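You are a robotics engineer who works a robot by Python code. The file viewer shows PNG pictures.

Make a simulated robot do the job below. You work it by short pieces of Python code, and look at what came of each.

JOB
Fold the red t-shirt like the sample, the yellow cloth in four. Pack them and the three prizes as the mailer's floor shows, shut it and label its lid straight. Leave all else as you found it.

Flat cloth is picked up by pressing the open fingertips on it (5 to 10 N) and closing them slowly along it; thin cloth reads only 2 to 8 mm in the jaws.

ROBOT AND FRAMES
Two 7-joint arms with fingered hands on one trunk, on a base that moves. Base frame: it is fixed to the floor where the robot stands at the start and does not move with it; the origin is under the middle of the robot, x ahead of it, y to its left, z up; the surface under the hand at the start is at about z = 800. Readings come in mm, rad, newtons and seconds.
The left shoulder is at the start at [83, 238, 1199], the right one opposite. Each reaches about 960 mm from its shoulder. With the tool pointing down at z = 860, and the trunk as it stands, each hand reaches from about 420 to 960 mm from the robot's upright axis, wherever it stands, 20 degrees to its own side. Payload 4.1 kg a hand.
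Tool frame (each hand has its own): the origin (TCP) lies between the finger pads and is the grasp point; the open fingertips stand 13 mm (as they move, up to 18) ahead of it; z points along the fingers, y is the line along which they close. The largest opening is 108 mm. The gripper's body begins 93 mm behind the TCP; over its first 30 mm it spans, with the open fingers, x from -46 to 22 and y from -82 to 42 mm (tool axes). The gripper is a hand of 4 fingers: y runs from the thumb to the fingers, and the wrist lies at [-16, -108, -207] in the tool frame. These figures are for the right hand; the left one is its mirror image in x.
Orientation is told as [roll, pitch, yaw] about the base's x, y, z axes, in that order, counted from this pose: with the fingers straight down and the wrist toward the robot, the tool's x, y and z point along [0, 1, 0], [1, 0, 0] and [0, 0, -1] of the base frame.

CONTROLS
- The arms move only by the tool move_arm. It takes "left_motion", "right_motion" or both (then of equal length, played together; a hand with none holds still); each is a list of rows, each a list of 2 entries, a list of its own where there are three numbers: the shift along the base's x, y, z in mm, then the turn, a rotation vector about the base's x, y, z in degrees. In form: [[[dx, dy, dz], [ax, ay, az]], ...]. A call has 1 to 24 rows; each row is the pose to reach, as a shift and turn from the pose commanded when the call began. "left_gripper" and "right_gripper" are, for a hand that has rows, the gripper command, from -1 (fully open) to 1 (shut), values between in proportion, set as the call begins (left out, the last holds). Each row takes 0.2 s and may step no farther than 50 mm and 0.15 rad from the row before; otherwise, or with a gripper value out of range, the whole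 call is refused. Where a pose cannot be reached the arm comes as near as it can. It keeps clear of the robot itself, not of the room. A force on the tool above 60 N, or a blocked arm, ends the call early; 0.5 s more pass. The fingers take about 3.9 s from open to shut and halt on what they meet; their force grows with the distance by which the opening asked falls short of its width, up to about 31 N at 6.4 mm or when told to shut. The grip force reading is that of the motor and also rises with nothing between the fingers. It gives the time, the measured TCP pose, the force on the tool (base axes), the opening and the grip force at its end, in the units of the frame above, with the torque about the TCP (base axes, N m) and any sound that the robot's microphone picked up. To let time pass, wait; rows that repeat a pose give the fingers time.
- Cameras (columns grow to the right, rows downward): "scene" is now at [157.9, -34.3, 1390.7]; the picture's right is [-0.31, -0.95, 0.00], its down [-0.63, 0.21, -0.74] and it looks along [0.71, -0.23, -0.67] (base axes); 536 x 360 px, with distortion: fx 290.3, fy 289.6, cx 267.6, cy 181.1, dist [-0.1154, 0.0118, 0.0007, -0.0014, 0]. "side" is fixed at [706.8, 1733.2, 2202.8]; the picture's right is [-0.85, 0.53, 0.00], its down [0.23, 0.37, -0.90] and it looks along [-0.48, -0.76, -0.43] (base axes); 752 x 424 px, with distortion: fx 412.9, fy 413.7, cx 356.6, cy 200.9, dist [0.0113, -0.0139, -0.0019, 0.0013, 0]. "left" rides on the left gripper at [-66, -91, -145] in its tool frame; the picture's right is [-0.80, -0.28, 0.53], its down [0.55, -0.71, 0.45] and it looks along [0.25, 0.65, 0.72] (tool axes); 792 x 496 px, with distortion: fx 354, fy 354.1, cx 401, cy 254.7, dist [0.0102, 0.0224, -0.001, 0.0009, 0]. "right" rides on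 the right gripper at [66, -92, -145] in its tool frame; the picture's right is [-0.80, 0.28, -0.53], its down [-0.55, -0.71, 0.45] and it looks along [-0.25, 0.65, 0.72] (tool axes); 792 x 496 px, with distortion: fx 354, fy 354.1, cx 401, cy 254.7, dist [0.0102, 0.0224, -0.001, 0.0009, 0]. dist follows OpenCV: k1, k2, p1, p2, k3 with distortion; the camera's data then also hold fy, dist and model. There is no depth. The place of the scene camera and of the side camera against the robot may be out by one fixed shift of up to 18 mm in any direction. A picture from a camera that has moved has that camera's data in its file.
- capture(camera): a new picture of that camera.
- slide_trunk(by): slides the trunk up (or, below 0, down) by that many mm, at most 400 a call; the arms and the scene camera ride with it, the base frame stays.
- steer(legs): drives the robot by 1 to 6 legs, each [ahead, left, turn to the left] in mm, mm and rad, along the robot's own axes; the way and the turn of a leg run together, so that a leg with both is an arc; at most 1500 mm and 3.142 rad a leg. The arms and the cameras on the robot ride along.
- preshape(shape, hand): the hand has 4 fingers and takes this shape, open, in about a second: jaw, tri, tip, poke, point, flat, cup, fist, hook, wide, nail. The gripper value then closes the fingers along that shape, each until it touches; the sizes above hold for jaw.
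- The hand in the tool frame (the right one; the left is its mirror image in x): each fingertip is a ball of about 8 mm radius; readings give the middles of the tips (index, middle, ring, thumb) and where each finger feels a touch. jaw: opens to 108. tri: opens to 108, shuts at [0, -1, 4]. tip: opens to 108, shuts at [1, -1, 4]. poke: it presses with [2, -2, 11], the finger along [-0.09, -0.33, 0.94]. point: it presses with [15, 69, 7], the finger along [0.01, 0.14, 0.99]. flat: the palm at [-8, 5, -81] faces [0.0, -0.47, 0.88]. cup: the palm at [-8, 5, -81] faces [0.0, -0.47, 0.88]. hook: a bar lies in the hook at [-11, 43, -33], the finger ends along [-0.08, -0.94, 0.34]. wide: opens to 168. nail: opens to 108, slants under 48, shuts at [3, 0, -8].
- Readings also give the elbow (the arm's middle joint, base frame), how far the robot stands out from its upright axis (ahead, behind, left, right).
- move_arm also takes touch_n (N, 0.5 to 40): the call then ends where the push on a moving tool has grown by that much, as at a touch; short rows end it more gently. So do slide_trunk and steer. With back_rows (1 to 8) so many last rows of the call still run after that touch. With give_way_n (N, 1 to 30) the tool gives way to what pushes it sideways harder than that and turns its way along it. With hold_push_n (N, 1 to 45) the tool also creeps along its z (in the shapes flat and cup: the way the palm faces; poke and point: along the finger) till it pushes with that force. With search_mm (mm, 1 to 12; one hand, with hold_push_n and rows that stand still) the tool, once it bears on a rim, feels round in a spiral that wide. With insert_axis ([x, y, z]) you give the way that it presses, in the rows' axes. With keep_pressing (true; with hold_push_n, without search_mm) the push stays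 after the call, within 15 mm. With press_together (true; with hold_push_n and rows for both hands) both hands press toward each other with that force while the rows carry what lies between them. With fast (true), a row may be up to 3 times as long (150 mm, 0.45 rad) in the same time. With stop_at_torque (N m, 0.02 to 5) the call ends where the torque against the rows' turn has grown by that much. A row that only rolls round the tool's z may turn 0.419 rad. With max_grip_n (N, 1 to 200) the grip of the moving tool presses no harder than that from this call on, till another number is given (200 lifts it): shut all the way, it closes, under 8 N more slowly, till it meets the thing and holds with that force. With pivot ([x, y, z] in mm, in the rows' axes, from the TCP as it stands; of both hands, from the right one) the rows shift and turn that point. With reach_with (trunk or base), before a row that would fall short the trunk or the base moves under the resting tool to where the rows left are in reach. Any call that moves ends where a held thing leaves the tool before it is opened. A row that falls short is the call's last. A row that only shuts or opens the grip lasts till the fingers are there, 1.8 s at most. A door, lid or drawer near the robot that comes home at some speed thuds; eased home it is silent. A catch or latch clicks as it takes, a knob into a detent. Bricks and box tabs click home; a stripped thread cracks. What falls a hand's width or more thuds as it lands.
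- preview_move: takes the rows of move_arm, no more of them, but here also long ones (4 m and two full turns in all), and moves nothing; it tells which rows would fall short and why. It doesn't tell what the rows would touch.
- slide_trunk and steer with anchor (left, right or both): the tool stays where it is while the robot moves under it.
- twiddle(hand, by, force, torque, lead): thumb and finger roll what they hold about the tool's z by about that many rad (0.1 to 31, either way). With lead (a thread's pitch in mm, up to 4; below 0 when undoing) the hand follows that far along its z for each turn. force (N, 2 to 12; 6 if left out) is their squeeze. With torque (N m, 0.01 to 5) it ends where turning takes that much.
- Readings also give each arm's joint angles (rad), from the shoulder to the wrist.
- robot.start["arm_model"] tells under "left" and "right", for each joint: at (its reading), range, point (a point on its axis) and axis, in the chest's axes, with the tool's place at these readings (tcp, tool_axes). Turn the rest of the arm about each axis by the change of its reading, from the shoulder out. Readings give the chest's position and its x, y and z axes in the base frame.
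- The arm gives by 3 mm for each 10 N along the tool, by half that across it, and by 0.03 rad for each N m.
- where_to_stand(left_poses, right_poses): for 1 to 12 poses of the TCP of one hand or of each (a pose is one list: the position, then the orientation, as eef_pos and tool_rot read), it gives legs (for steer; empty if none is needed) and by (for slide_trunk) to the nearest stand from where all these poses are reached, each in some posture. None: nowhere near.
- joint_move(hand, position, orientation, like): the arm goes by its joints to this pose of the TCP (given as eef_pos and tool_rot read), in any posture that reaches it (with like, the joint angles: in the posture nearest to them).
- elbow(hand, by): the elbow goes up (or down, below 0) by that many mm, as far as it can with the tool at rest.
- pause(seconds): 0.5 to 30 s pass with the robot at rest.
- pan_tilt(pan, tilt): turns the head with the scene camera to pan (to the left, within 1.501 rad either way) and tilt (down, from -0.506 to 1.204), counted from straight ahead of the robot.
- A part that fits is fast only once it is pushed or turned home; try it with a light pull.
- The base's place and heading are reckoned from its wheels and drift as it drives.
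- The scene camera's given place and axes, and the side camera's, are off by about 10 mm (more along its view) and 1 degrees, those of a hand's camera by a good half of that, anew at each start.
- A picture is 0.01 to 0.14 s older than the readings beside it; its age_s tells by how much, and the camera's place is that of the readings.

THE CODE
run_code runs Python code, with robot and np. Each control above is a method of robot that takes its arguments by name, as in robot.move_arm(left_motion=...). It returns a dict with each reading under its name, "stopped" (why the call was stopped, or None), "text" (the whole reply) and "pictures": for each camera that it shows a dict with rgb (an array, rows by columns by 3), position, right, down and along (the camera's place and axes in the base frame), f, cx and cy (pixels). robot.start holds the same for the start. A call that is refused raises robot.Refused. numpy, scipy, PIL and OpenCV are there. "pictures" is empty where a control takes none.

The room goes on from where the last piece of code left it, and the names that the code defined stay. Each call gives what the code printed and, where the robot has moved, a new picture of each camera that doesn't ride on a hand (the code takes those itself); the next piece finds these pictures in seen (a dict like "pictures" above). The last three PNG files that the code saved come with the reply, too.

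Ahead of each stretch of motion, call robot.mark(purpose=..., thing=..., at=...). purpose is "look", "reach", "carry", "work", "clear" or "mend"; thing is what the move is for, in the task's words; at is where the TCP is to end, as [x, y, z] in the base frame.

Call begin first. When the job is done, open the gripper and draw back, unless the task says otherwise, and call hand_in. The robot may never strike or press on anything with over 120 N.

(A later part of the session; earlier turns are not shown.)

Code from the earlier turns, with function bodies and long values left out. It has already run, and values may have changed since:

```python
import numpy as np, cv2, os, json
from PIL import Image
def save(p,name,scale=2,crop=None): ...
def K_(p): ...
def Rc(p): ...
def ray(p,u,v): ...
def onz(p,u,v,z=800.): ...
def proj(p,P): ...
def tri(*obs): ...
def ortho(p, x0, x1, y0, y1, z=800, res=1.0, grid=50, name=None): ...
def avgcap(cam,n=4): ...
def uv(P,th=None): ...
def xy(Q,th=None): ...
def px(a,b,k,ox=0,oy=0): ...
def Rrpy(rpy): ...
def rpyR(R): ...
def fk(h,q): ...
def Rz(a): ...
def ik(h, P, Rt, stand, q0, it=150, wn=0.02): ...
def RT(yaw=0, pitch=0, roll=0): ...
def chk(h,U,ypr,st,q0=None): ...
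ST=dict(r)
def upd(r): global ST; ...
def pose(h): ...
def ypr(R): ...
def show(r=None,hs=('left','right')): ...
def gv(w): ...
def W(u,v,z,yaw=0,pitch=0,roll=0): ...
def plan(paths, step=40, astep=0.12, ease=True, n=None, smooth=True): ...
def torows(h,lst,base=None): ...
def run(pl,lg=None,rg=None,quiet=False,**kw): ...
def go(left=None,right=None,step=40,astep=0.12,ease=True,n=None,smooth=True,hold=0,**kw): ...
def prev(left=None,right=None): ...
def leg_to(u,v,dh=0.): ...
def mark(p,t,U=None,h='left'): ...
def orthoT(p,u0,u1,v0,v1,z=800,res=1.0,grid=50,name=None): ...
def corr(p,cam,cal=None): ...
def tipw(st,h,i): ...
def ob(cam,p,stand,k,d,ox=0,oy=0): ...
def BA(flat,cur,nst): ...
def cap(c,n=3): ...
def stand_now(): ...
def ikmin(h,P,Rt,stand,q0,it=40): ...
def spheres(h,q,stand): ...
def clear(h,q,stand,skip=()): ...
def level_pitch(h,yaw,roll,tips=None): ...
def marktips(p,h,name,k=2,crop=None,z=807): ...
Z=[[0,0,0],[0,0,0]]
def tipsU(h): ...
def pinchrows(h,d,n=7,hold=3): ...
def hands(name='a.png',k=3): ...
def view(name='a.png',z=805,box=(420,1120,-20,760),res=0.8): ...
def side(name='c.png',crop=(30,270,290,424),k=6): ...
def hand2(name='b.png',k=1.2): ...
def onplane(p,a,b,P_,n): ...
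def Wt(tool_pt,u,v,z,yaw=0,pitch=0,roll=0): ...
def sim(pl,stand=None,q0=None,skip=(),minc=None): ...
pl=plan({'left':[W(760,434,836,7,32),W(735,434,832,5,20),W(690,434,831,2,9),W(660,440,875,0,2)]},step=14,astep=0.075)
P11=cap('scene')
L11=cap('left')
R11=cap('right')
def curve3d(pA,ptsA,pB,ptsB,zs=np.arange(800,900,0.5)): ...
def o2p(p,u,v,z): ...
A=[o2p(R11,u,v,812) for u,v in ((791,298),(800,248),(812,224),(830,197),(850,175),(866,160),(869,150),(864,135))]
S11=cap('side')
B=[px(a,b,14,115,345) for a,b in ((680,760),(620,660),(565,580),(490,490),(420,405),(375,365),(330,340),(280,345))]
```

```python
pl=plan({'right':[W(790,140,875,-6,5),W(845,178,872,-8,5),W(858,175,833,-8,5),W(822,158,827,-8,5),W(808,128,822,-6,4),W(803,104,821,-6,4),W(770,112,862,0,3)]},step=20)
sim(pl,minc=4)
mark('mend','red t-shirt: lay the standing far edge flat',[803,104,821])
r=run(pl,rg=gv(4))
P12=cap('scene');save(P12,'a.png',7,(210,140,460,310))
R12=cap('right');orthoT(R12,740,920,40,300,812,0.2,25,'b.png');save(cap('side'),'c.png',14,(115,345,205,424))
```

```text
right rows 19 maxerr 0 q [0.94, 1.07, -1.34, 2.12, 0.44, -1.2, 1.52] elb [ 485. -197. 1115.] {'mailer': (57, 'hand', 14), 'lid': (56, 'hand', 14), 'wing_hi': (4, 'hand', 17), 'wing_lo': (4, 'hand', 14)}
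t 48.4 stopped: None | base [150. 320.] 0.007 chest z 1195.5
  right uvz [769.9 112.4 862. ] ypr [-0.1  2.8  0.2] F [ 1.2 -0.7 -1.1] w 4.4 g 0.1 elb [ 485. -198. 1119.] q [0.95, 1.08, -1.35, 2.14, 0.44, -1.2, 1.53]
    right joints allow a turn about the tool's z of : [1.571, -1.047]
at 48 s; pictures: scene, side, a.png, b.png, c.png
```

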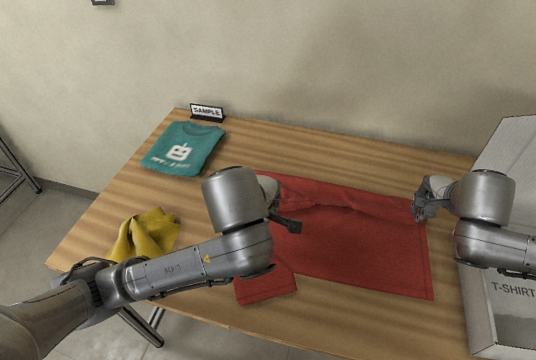

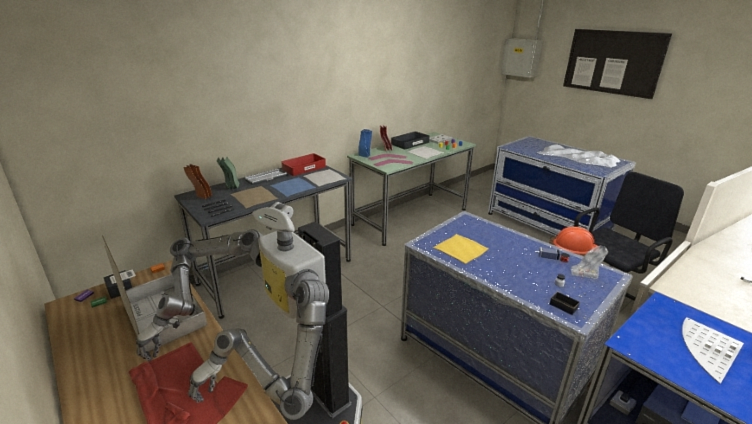

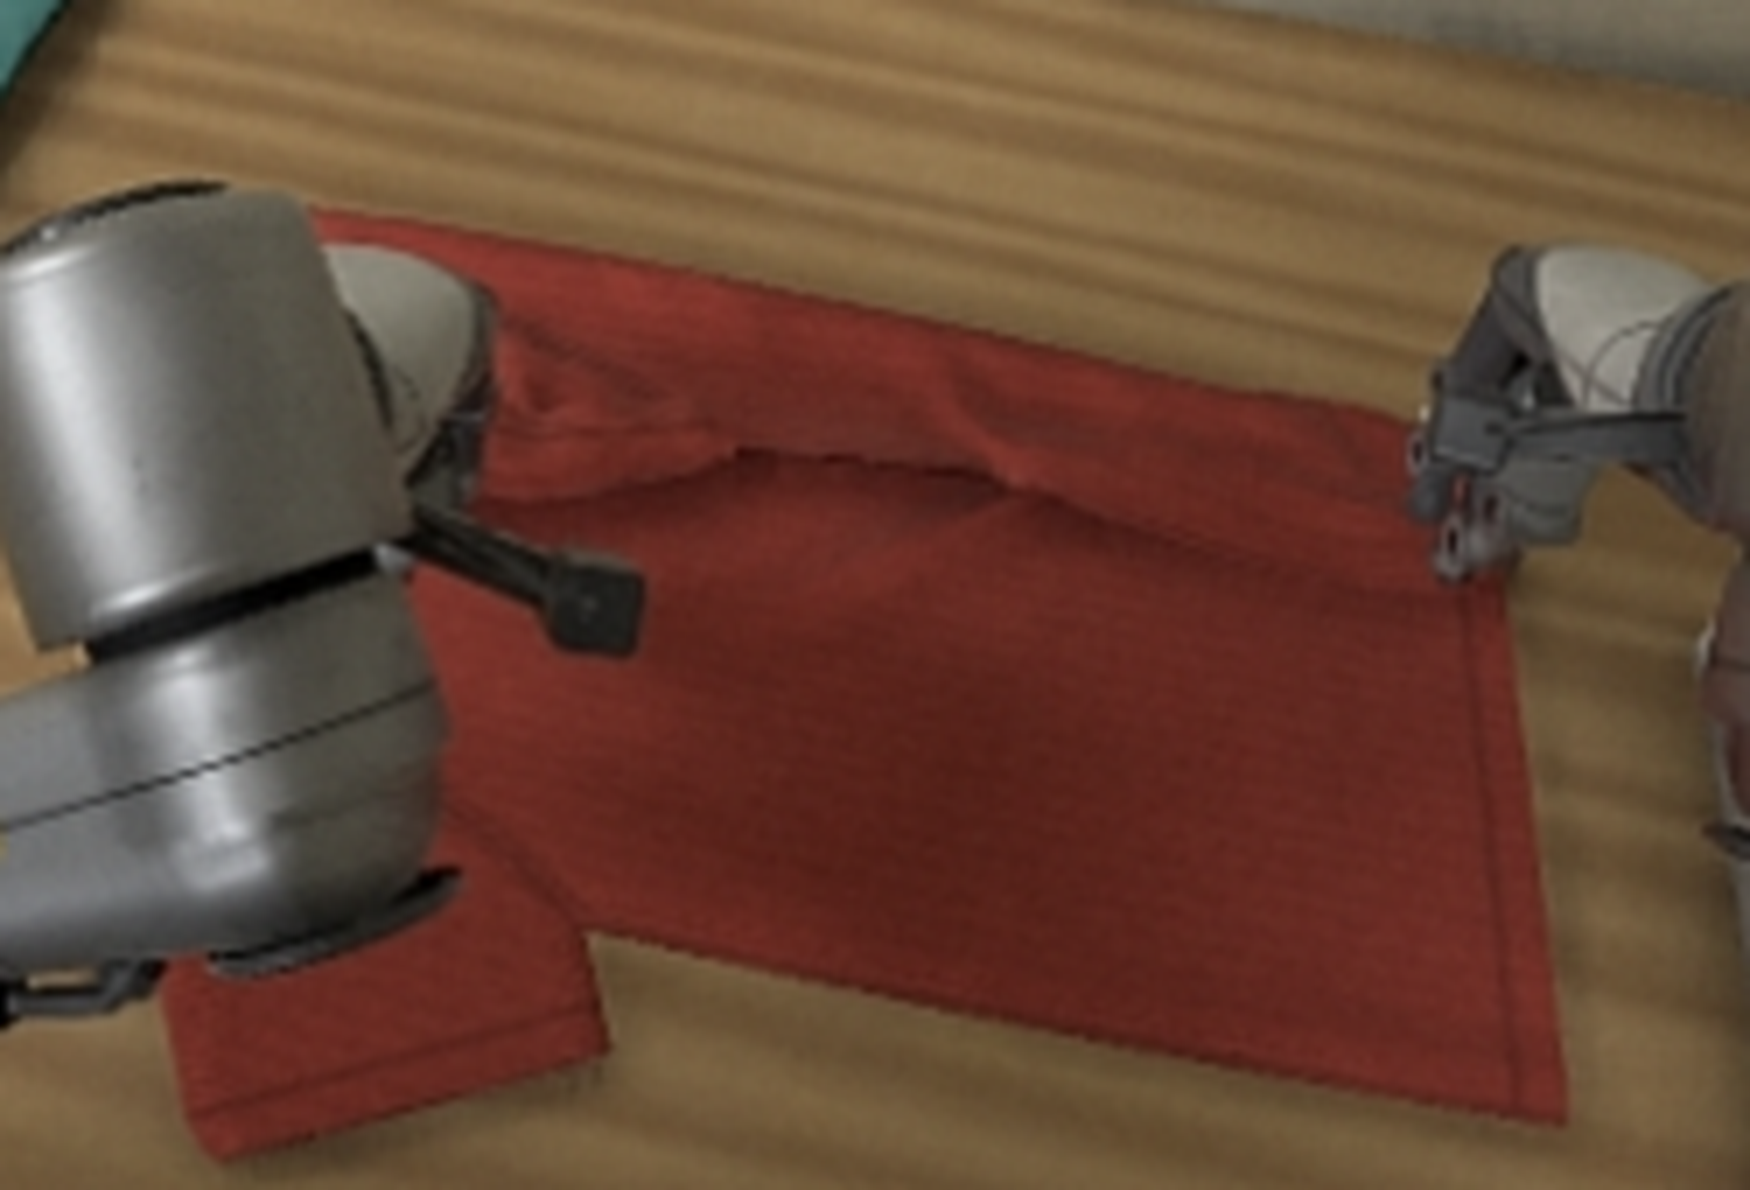

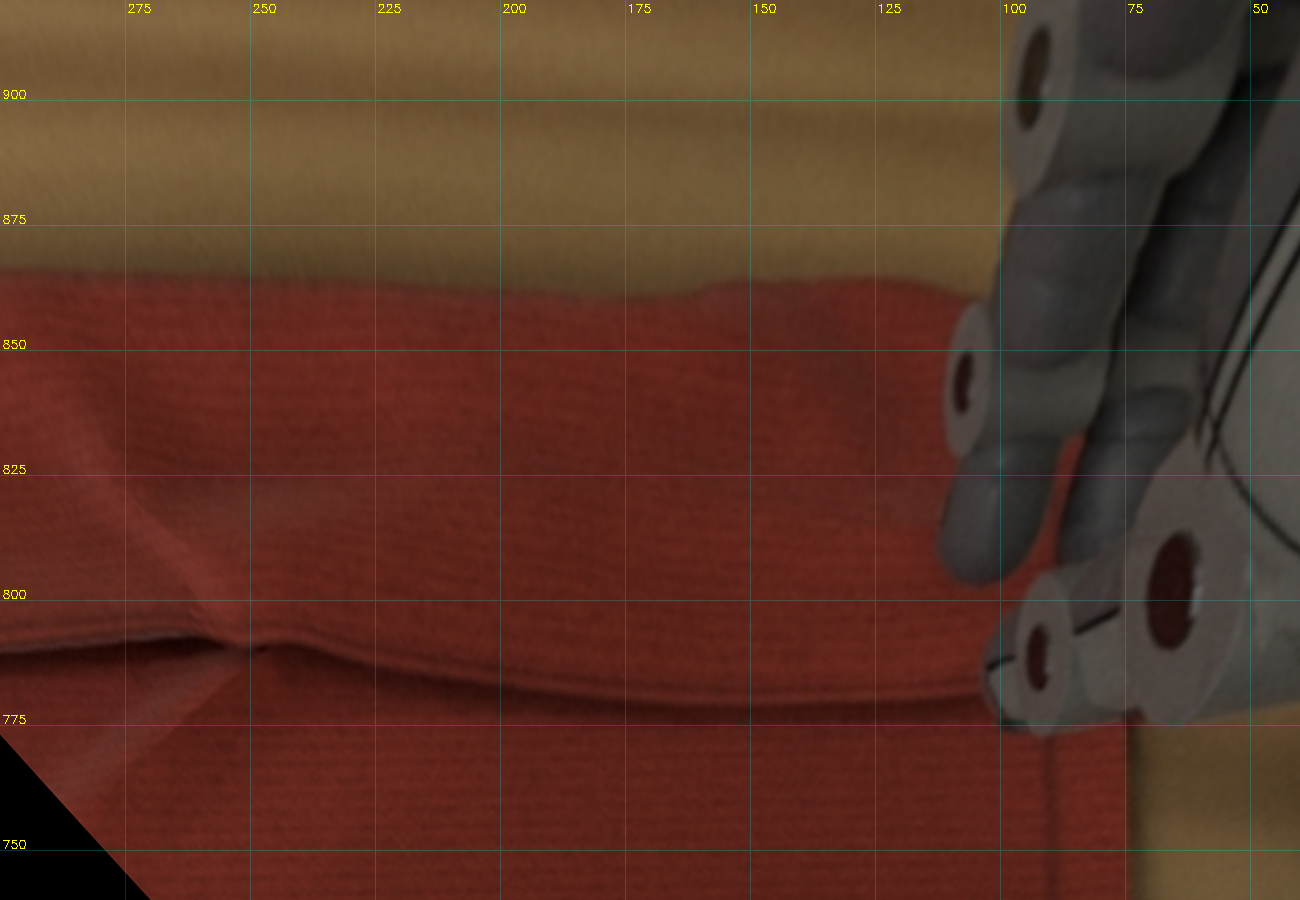

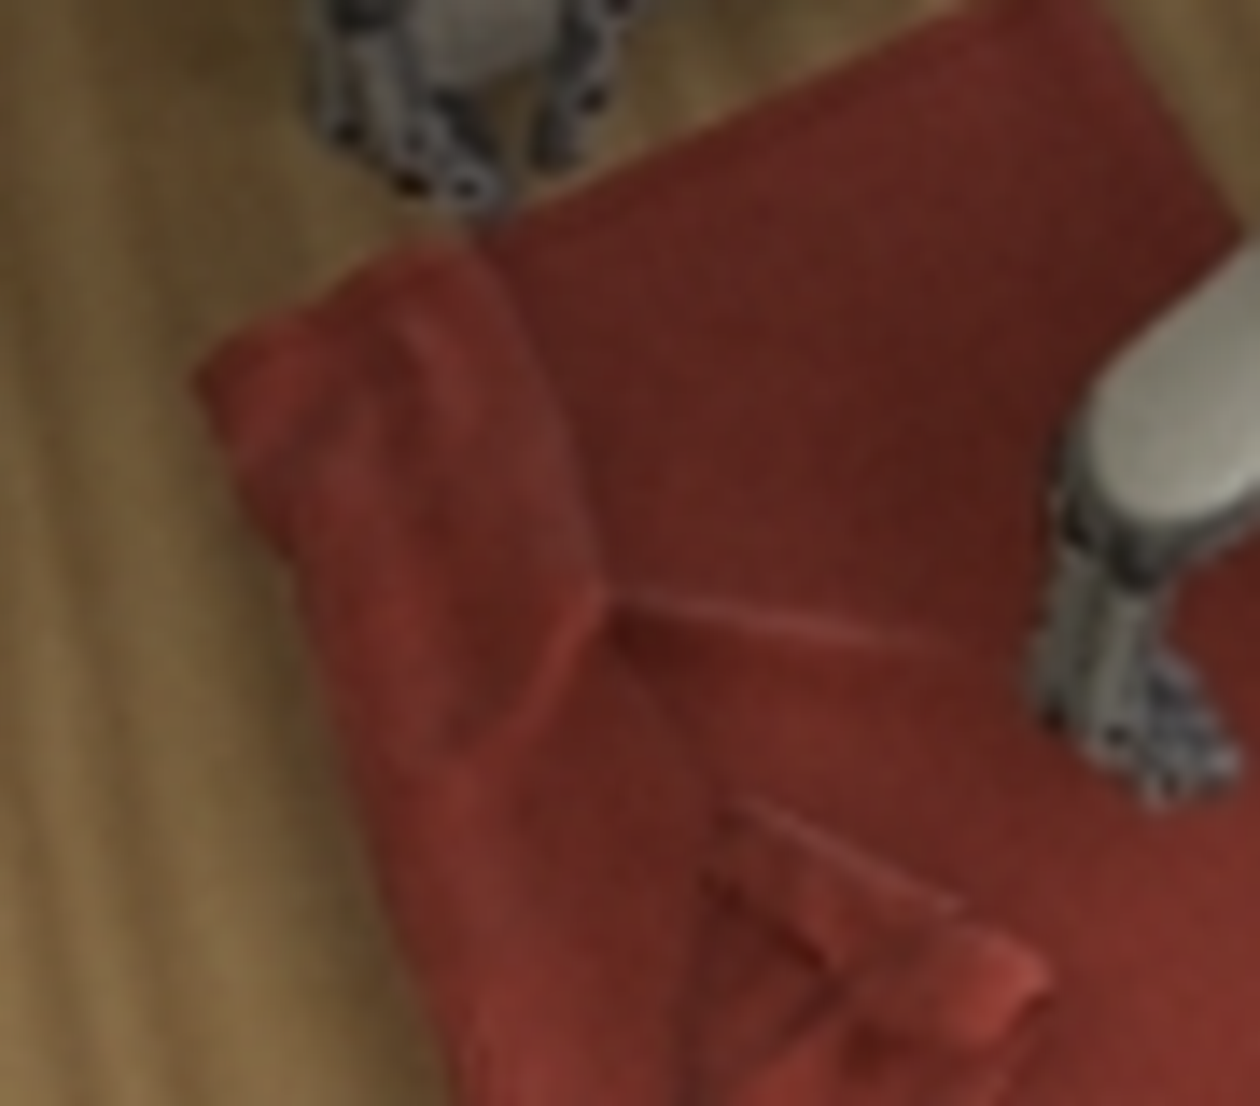

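```python
L12=cap('left')
orthoT(P12,450,950,0,650,805,0.5,25,'a.png');orthoT(L12,560,900,250,600,812,0.35,25,'b.png')
for dz in (60,100,140):
    st=list(stand_now());st[3]+=dz;print(dz)
    q0={h:ikmin(h,*pose(h),st,ST[h+'_joint angles'])[0] for h in ('left','right')}
    pl=plan({'left':[W(560,443,860,-8,2),W(521,443,816,-8,2),W(600,443,885,-4,-3),W(680,443,905,0,-8),W(760,443,880,4,-12),W(815,443,835,8,-15)],'right':[W(650,100,865,25,2),W(614,90,816,40,2),W(645,92,848,25,0),W(683,93,862,0,-3),W(715,93,852,-15,-6),W(738,92,832,-28,-8)]})
    sim(pl,st,q0)
```

```text
60
left rows 24 maxerr 0 q [0.71, 0.41, -0.78, 1.57, 0.46, -1.56, 1.03] elb [ 499.  660. 1004.] {}
right rows 24 maxerr 0 q [0.83, 0.93, -1.33, 2.0, 0.54, -1.45, 1.86] elb [ 487. -171. 1119.] {'mailer': (30, 'hand', 23), 'lid': (32, 'hand', 23), 'wing_hi': (11, 'hand', 0), 'wing_lo': (-11, 'hand', 23)}
100
left rows 24 maxerr 0 q [0.67, 0.37, -0.79, 1.49, 0.41, -1.48, 1.01] elb [ 487.  650. 1029.] {}
right rows 24 maxerr 0 q [0.76, 0.88, -1.32, 1.91, 0.47, -1.4, 1.84] elb [ 478. -162. 1130.] {'mailer': (30, 'hand', 23), 'lid': (32, 'hand', 23), 'wing_hi': (11, 'hand', 0), 'wing_lo': (-11, 'hand', 23)}
140
left rows 24 maxerr 0 q [0.64, 0.34, -0.81, 1.39, 0.38, -1.38, 1.0] elb [ 479.  641. 1059.] {}
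right rows 24 maxerr 0 q [0.71, 0.83, -1.32, 1.82, 0.41, -1.34, 1.83] elb [ 469. -151. 1144.] {'mailer': (30, 'hand', 23), 'lid': (32, 'hand', 23), 'wing_hi': (11, 'hand', 0), 'wing_lo': (-11, 'hand', 23)}
at 48 s; pictures: a.png, b.png
```

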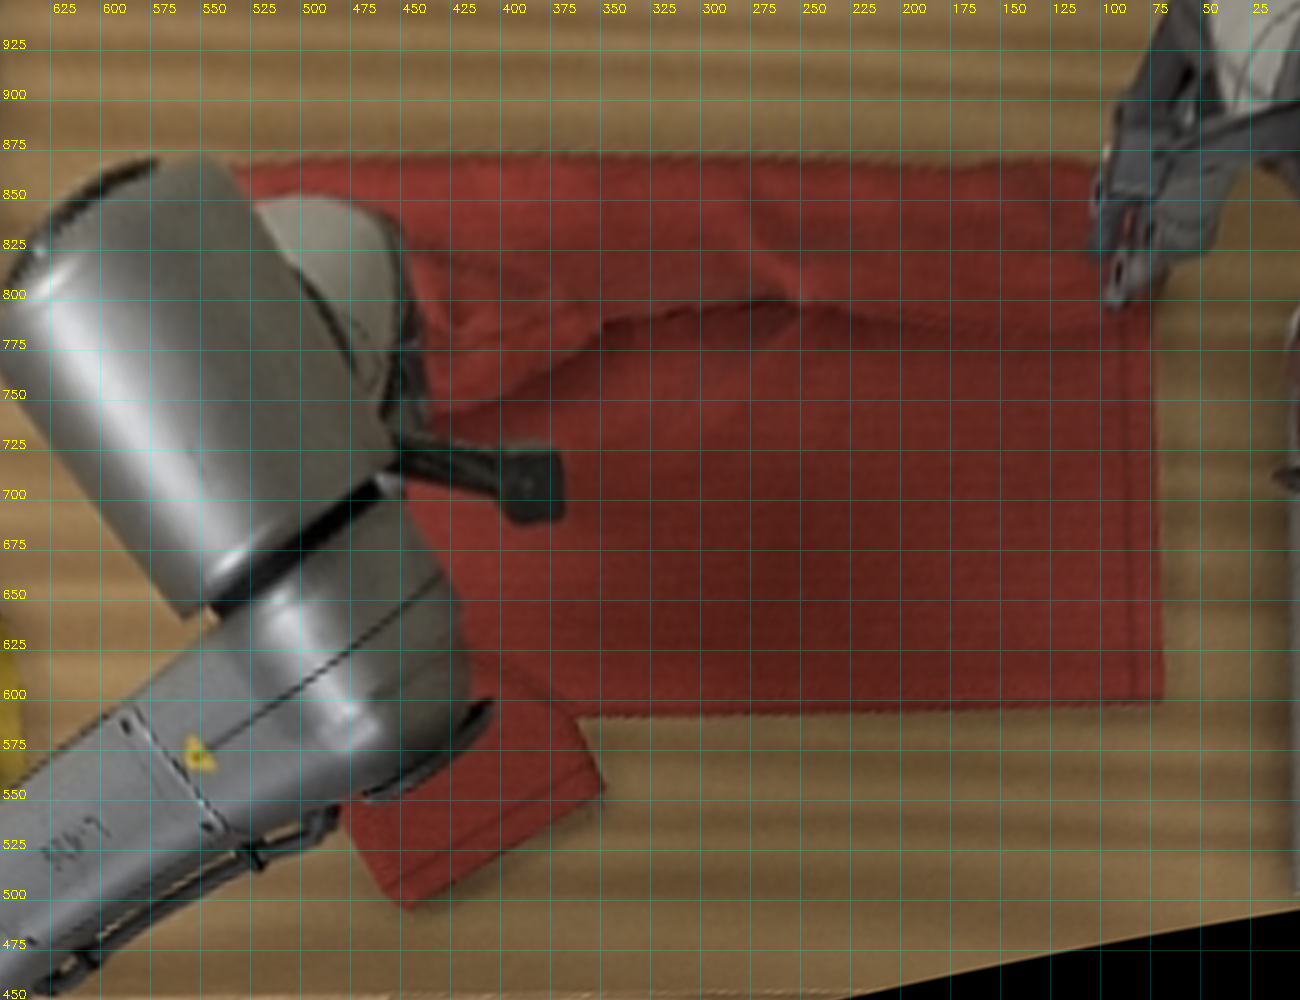

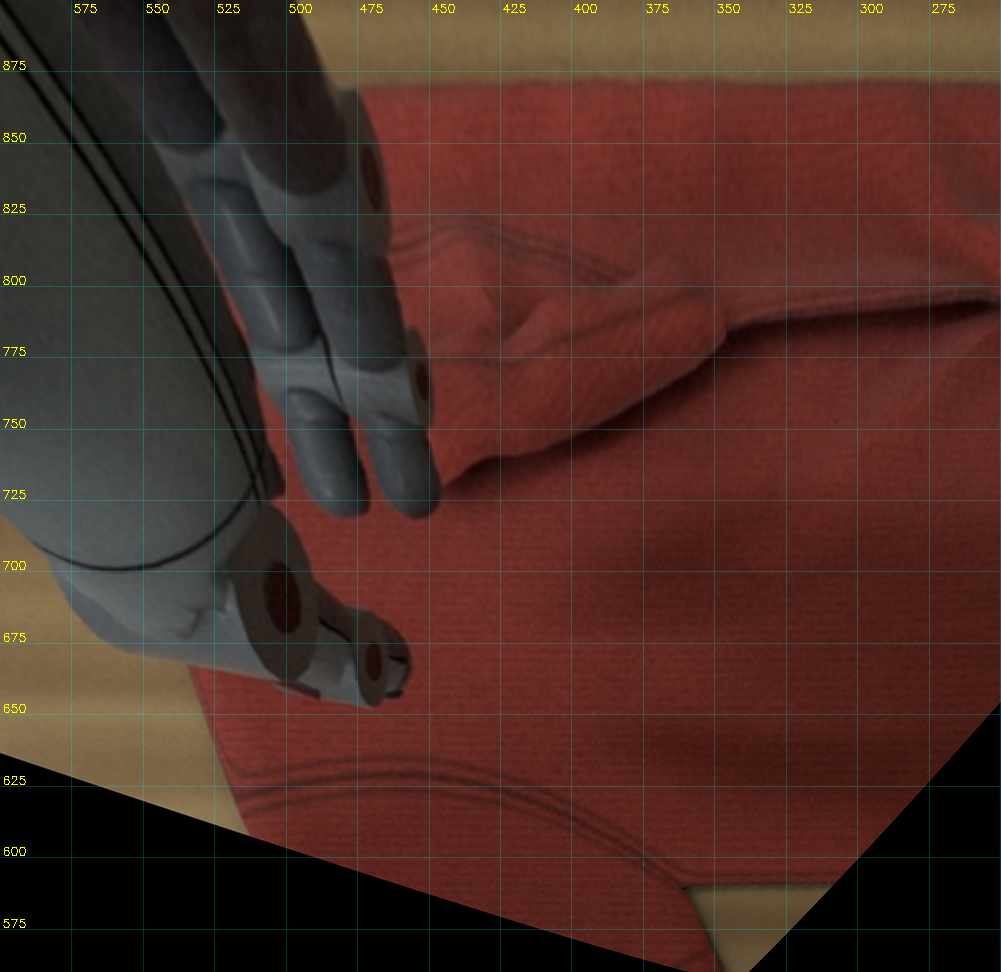

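```python
mark('reach','red t-shirt: near sleeve and hem corner',[521,442,838])
r=upd(robot.slide_trunk(by=70,anchor='both'));show(r)
pl=plan({'left':[W(580,441,868,-4,2),W(521,442,836,-8,2)],'right':[W(680,105,868,20,2),W(618.6,87,836,40,2)]},step=30)
sim(pl,minc=5)
r=run(pl,lg=gv(31),rg=gv(31))
print(r['left_fingertips'],r['right_fingertips'])
L13=cap('left');R13=cap('right')
a=marktips(L13,'left',None,3,(290,220,570,480),z=804);b=marktips(R13,'right',None,3,(250,220,530,480),z=804)
Image.fromarray(np.hstack([a,b])).save('a.png')
```

```text
t 50.1 stopped: None | base [150. 320.] 0.007 chest z 1264.5
  left uvz [660.2 440.1 873.3] ypr [0.2 2.3 0.3] F [ 1.6 -0.1 -0.1] w 27.4 g 0.0 elb [370. 716. 945.] q [0.34, 0.5, -0.9, 2.22, -0.03, -1.65, 1.07]
  right uvz [769.6 112.  861.4] ypr [-0.1  2.6  0.2] F [ 1.1 -1.1  1.2] w 4.4 g 0.0 elb [ 480. -188. 1147.] q [0.86, 1.0, -1.4, 2.01, 0.3, -1.12, 1.56]
left rows 7 maxerr 0 q [0.05, 0.6, -1.08, 2.41, -0.27, -1.54, 1.04] elb [253. 753. 935.] {}
right rows 7 maxerr 0 q [0.7, 1.3, -1.55, 2.21, 0.11, -0.55, 1.13] elb [ 389. -261. 1192.] {'mailer': (49, 'hand', 6), 'wing_hi': (10, 'hand', 0), 'wing_lo': (14, 'hand', 0)}
t 51.9 stopped: None | base [150. 320.] 0.007 chest z 1264.8
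  left uvz [520.8 441.8 836.9] ypr [-7.9  1.9 -0.2] F [2.9 1.1 0.9] w 31.5 g 0.0 elb [256. 757. 936.] q [0.06, 0.61, -1.1, 2.42, -0.28, -1.55, 1.05]
  right uvz [618.6  86.9 836.6] ypr [39.9  2.3 -0.3] F [ 1.8 -1.9  0.6] w 30.6 g 0.1 elb [ 386. -261. 1192.] q [0.69, 1.31, -1.54, 2.22, 0.09, -0.56, 1.14]
    left joints allow a turn about the tool's z of : [5.76, -1.222]
    right joints allow a turn about the tool's z of : [1.571, -5.411]
[[-7.7, 23.1, 4.0], [8.5, 22.9, 3.5], [27.1, 24.1, 0.8], [2.3, -23.9, 3.4]] [[8.2, 23.6, 3.8], [-9.4, 23.2, 3.5], [-27.9, 22.3, 0.2], [-1.4, -24.0, 2.7]]
at 52 s; pictures: scene, side, a.png
```

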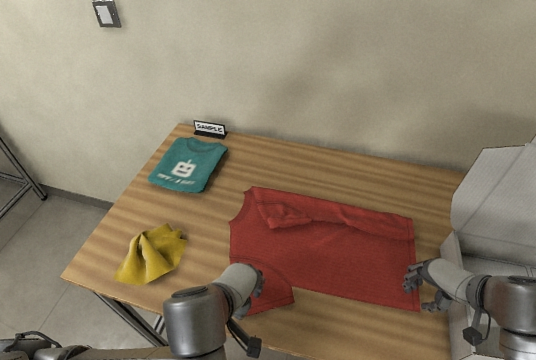

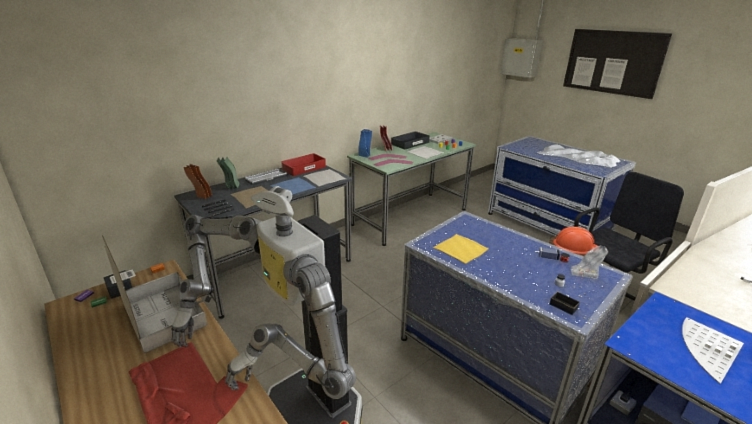

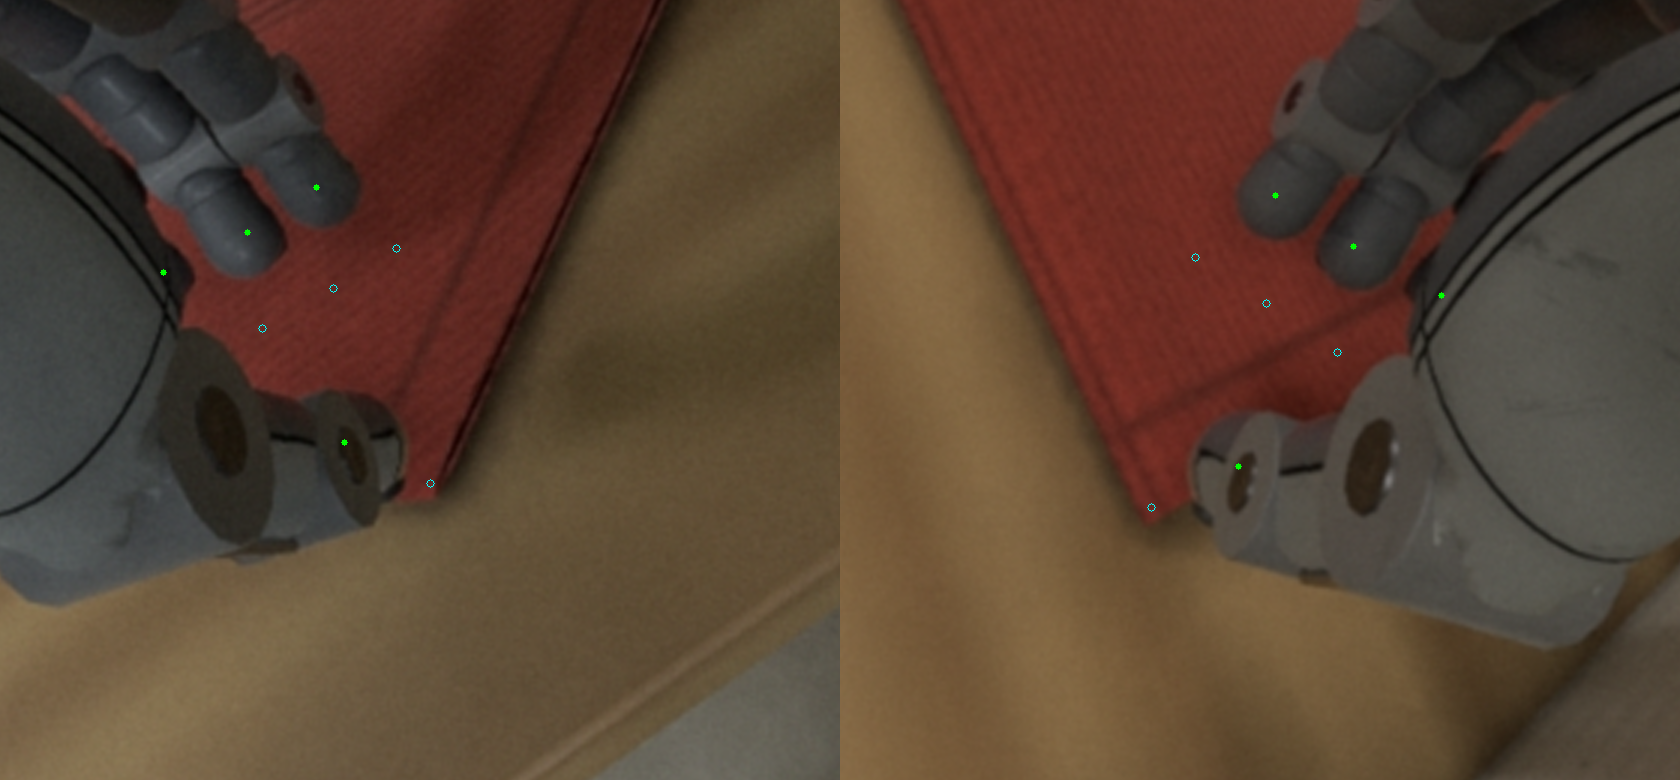

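```python
P13=cap('scene');save(P13,'c.png',8,(215,170,425,320))
def pinchrows(h,d,n=4,hold=2):
    P_,R_=pose(h); y=R_[:,1].copy(); y[2]=0; y/=np.linalg.norm(y)
    return [[(y*d*min(1,(i+1.8)/(n+0.8))).round(2).tolist(),[0,0,0]] for i in range(n+hold)]
r=go(left=[W(523,441.5,816,-8,1)],right=[W(620,88.5,816,40,1)],n=3,quiet=True)
r=upd(robot.move_arm(left_motion=[Z]*3,right_motion=[Z]*3,hold_push_n=7)); show(r)
mark('work','red t-shirt: pinch the near edge',[536,440,814])
r=upd(robot.move_arm(left_motion=pinchrows('left',14),right_motion=pinchrows('right',14),left_gripper=1,right_gripper=1,hold_push_n=7,max_grip_n=12)); show(r)
print(r['left_fingertips'],r['right_fingertips'])
hands('a.png')
mark('work','red t-shirt: fold the near side in',[545,440,836])
r=go(left=[W(545,440,838,-7,0)],right=[W(636,97,832,36,0)],n=3)
hands('b.png')
```

```text
t 54.0 stopped: None | base [150. 320.] 0.007 chest z 1265.4
  left uvz [523.1 441.2 813.9] ypr [-7.9  1.3  0.1] F [ 2.5 -0.2  4.3] w 32.3 g 0.0 elb [254. 758. 938.] q [0.05, 0.61, -1.11, 2.35, -0.28, -1.49, 1.08]
  right uvz [620.3  88.9 814.3] ypr [40.3  1.1  0.4] F [ 0.2 -0.7  6.3] w 31.5 g 0.2 elb [ 393. -254. 1179.] q [0.69, 1.27, -1.55, 2.16, 0.11, -0.54, 1.12]
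    left_mean force : [1.86, 0.31, 3.4]
    right_mean force : [0.4, -0.69, 4.5]
    left joints allow a turn about the tool's z of : [5.585, -1.222]
    right joints allow a turn about the tool's z of : [2.094, -5.411]
t 55.7 stopped: None | base [150. 320.] 0.007 chest z 1265.5
  left uvz [537.2 439.6 815. ] ypr [-8.   1.3  0.2] F [1.  0.7 8.4] w 0.0 g 3.7 elb [266. 755. 937.] q [0.08, 0.6, -1.09, 2.34, -0.25, -1.49, 1.07]
  right uvz [631.1  99.  815.2] ypr [40.3  1.2  0.4] F [ 1.  -0.7  9.1] w 0.0 g 1.5 elb [ 404. -248. 1175.] q [0.72, 1.24, -1.56, 2.15, 0.14, -0.55, 1.11]
    left_mean force : [0.53, 0.53, 6.82]
    right_mean force : [-0.08, -1.08, 7.45]
    left joints allow a turn about the tool's z of : [5.585, -1.222]
    right joints allow a turn about the tool's z of : [2.094, -5.411]
[[-10.0, 3.1, 5.0], [9.5, 3.4, 4.5], [28.2, 3.3, 0.1], [-1.3, -11.5, 5.1]] [[9.3, 4.9, 4.5], [-9.7, 3.3, 5.1], [-27.3, 1.3, 1.0], [-0.5, -11.8, 4.3]]
t 57.1 stopped: None | base [150. 320.] 0.007 chest z 1265.3
  left uvz [544.6 439.7 835. ] ypr [-7.1 -0.3 -0.3] F [ 1.8 -1.2  1.2] w 0.0 g 12.1 elb [281. 749. 935.] q [0.12, 0.58, -1.05, 2.38, -0.18, -1.58, 1.05]
  right uvz [635.4  96.  828.9] ypr [36.  -0.4  0. ] F [ 0.1 -0.2 -1. ] w 0.0 g 11.8 elb [ 408. -248. 1182.] q [0.74, 1.25, -1.55, 2.2, 0.18, -0.65, 1.15]
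    left joints allow a turn about the tool's z of : [5.585, -1.047]
    right joints allow a turn about the tool's z of : [1.92, -5.585]
at 57 s; pictures: scene, side, c.png, a.png, b.png
```

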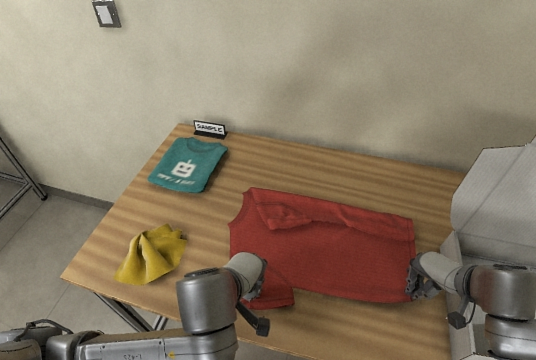

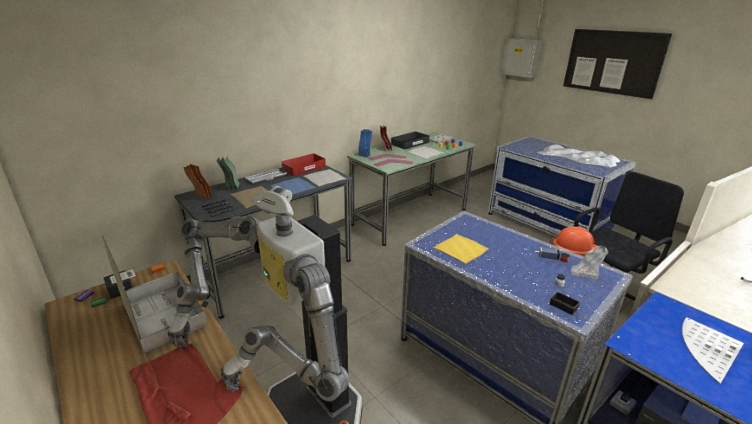

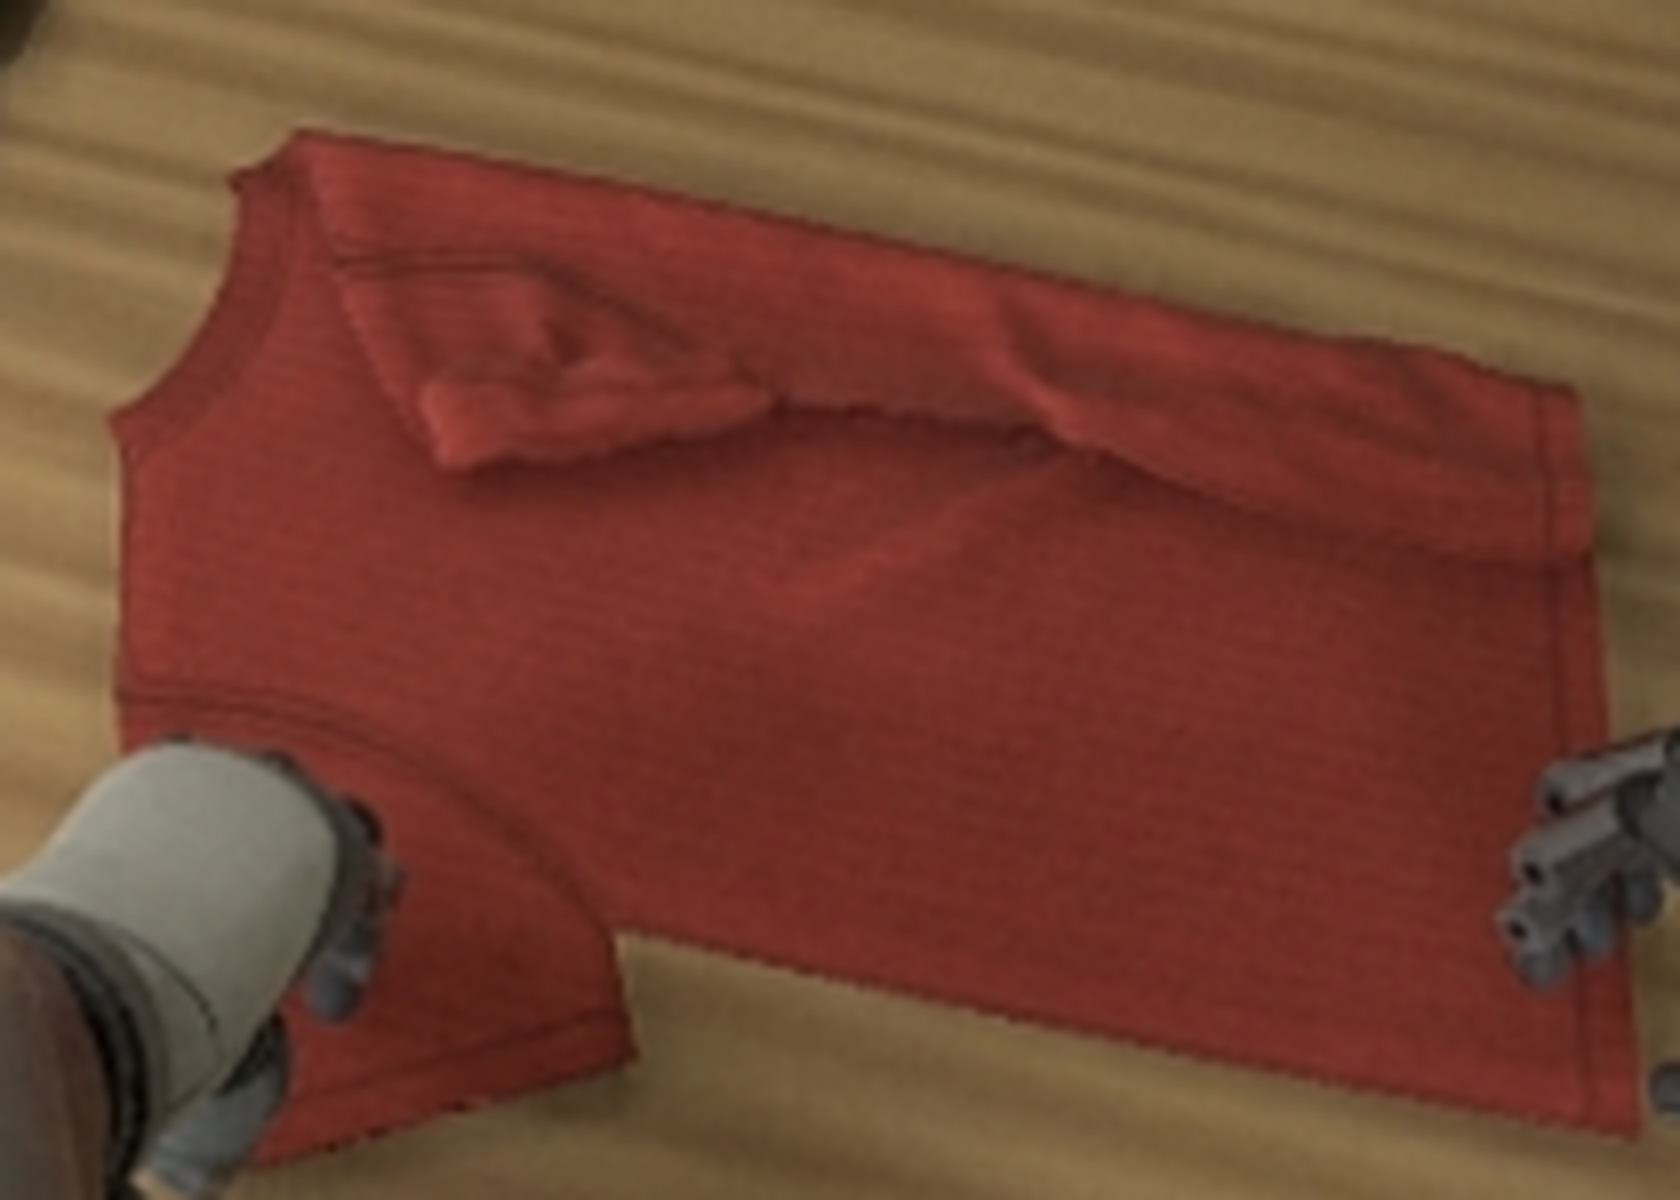

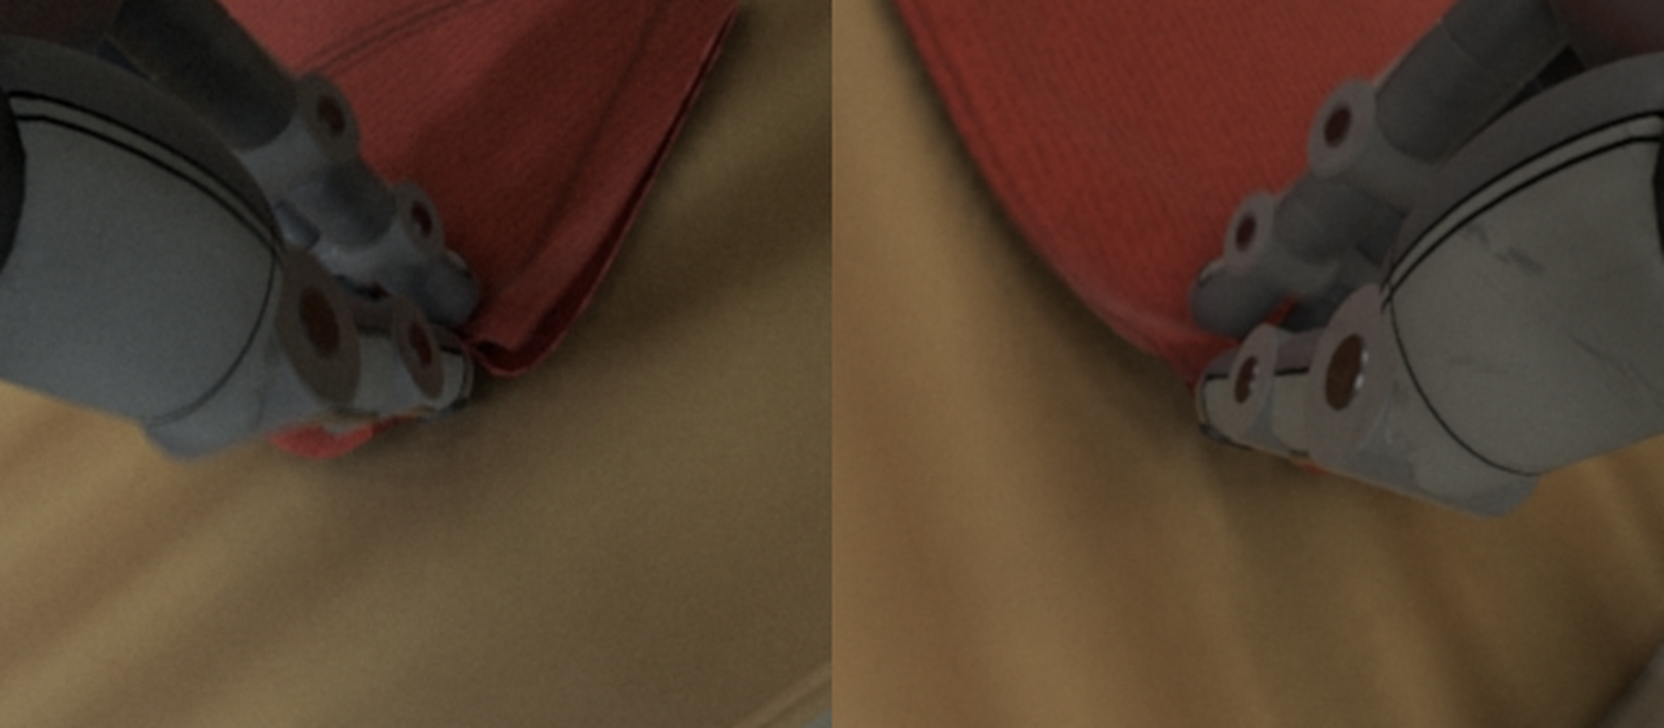

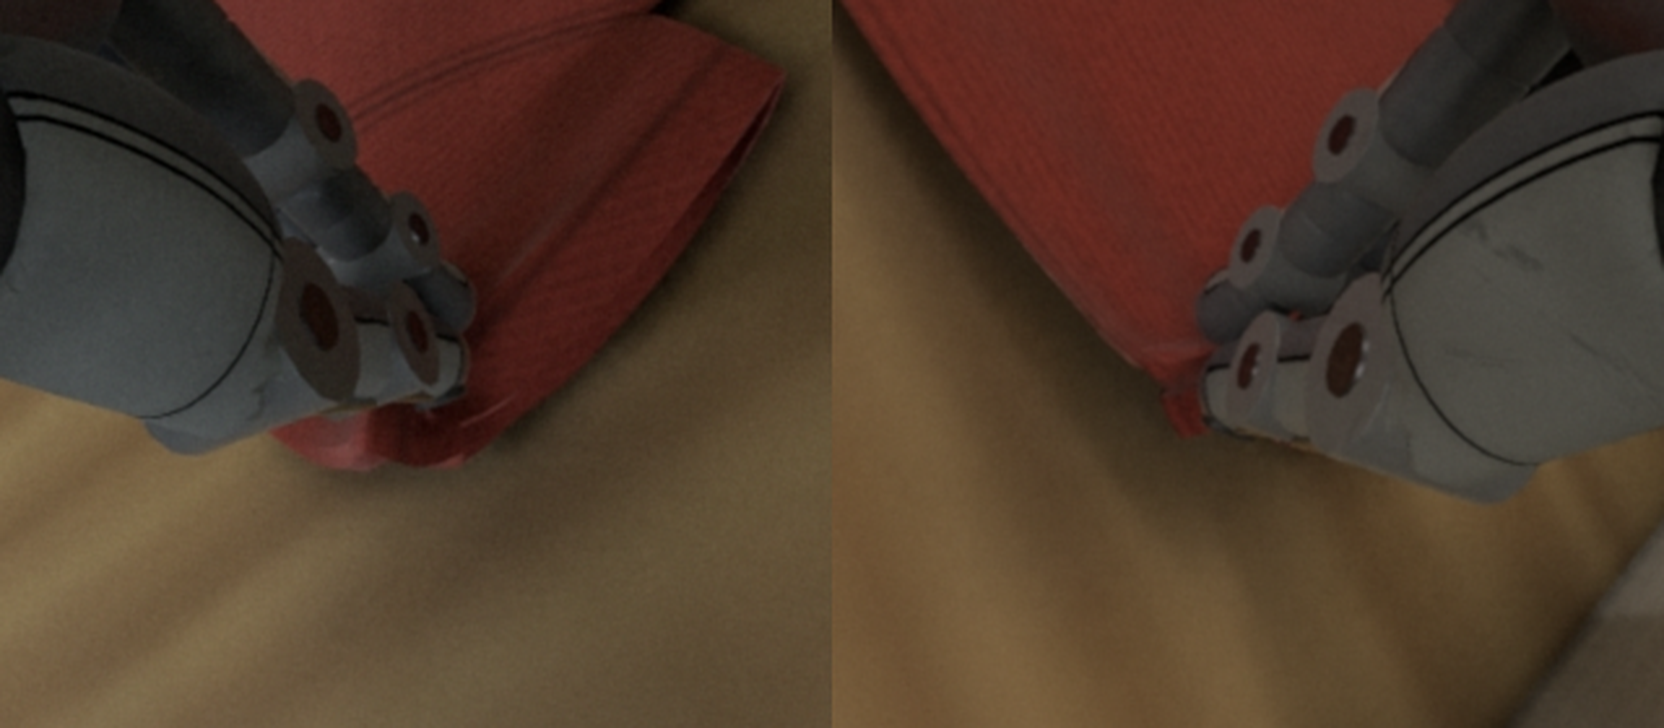

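```python
print(ST['left_fingertips'],ST['right_fingertips'])
def bright(p,g=0.7,k=300): return np.clip((p['rgb'].astype(np.float32)/255)**g*k,0,255).astype(np.uint8)
a=bright(cap('left',4))[270:400,330:470];b=bright(cap('right',4))[270:400,320:460]
save(np.hstack([a,b]),'a.png',6)
save(cap('side',4),'b.png',14,(160,320,260,410))
save(cap('scene',4),'c.png',8,(215,230,435,340))
```

```text
[[-8.0, 0.5, 4.5], [9.7, 2.4, 5.1], [27.8, 0.4, -0.3], [-1.0, -8.2, 3.8]] [[7.9, 0.9, 3.6], [-10.4, -0.1, 4.0], [-27.3, 1.3, 1.0], [-1.0, -11.6, 4.7]]
at 61 s; pictures: a.png, b.png, c.png
```

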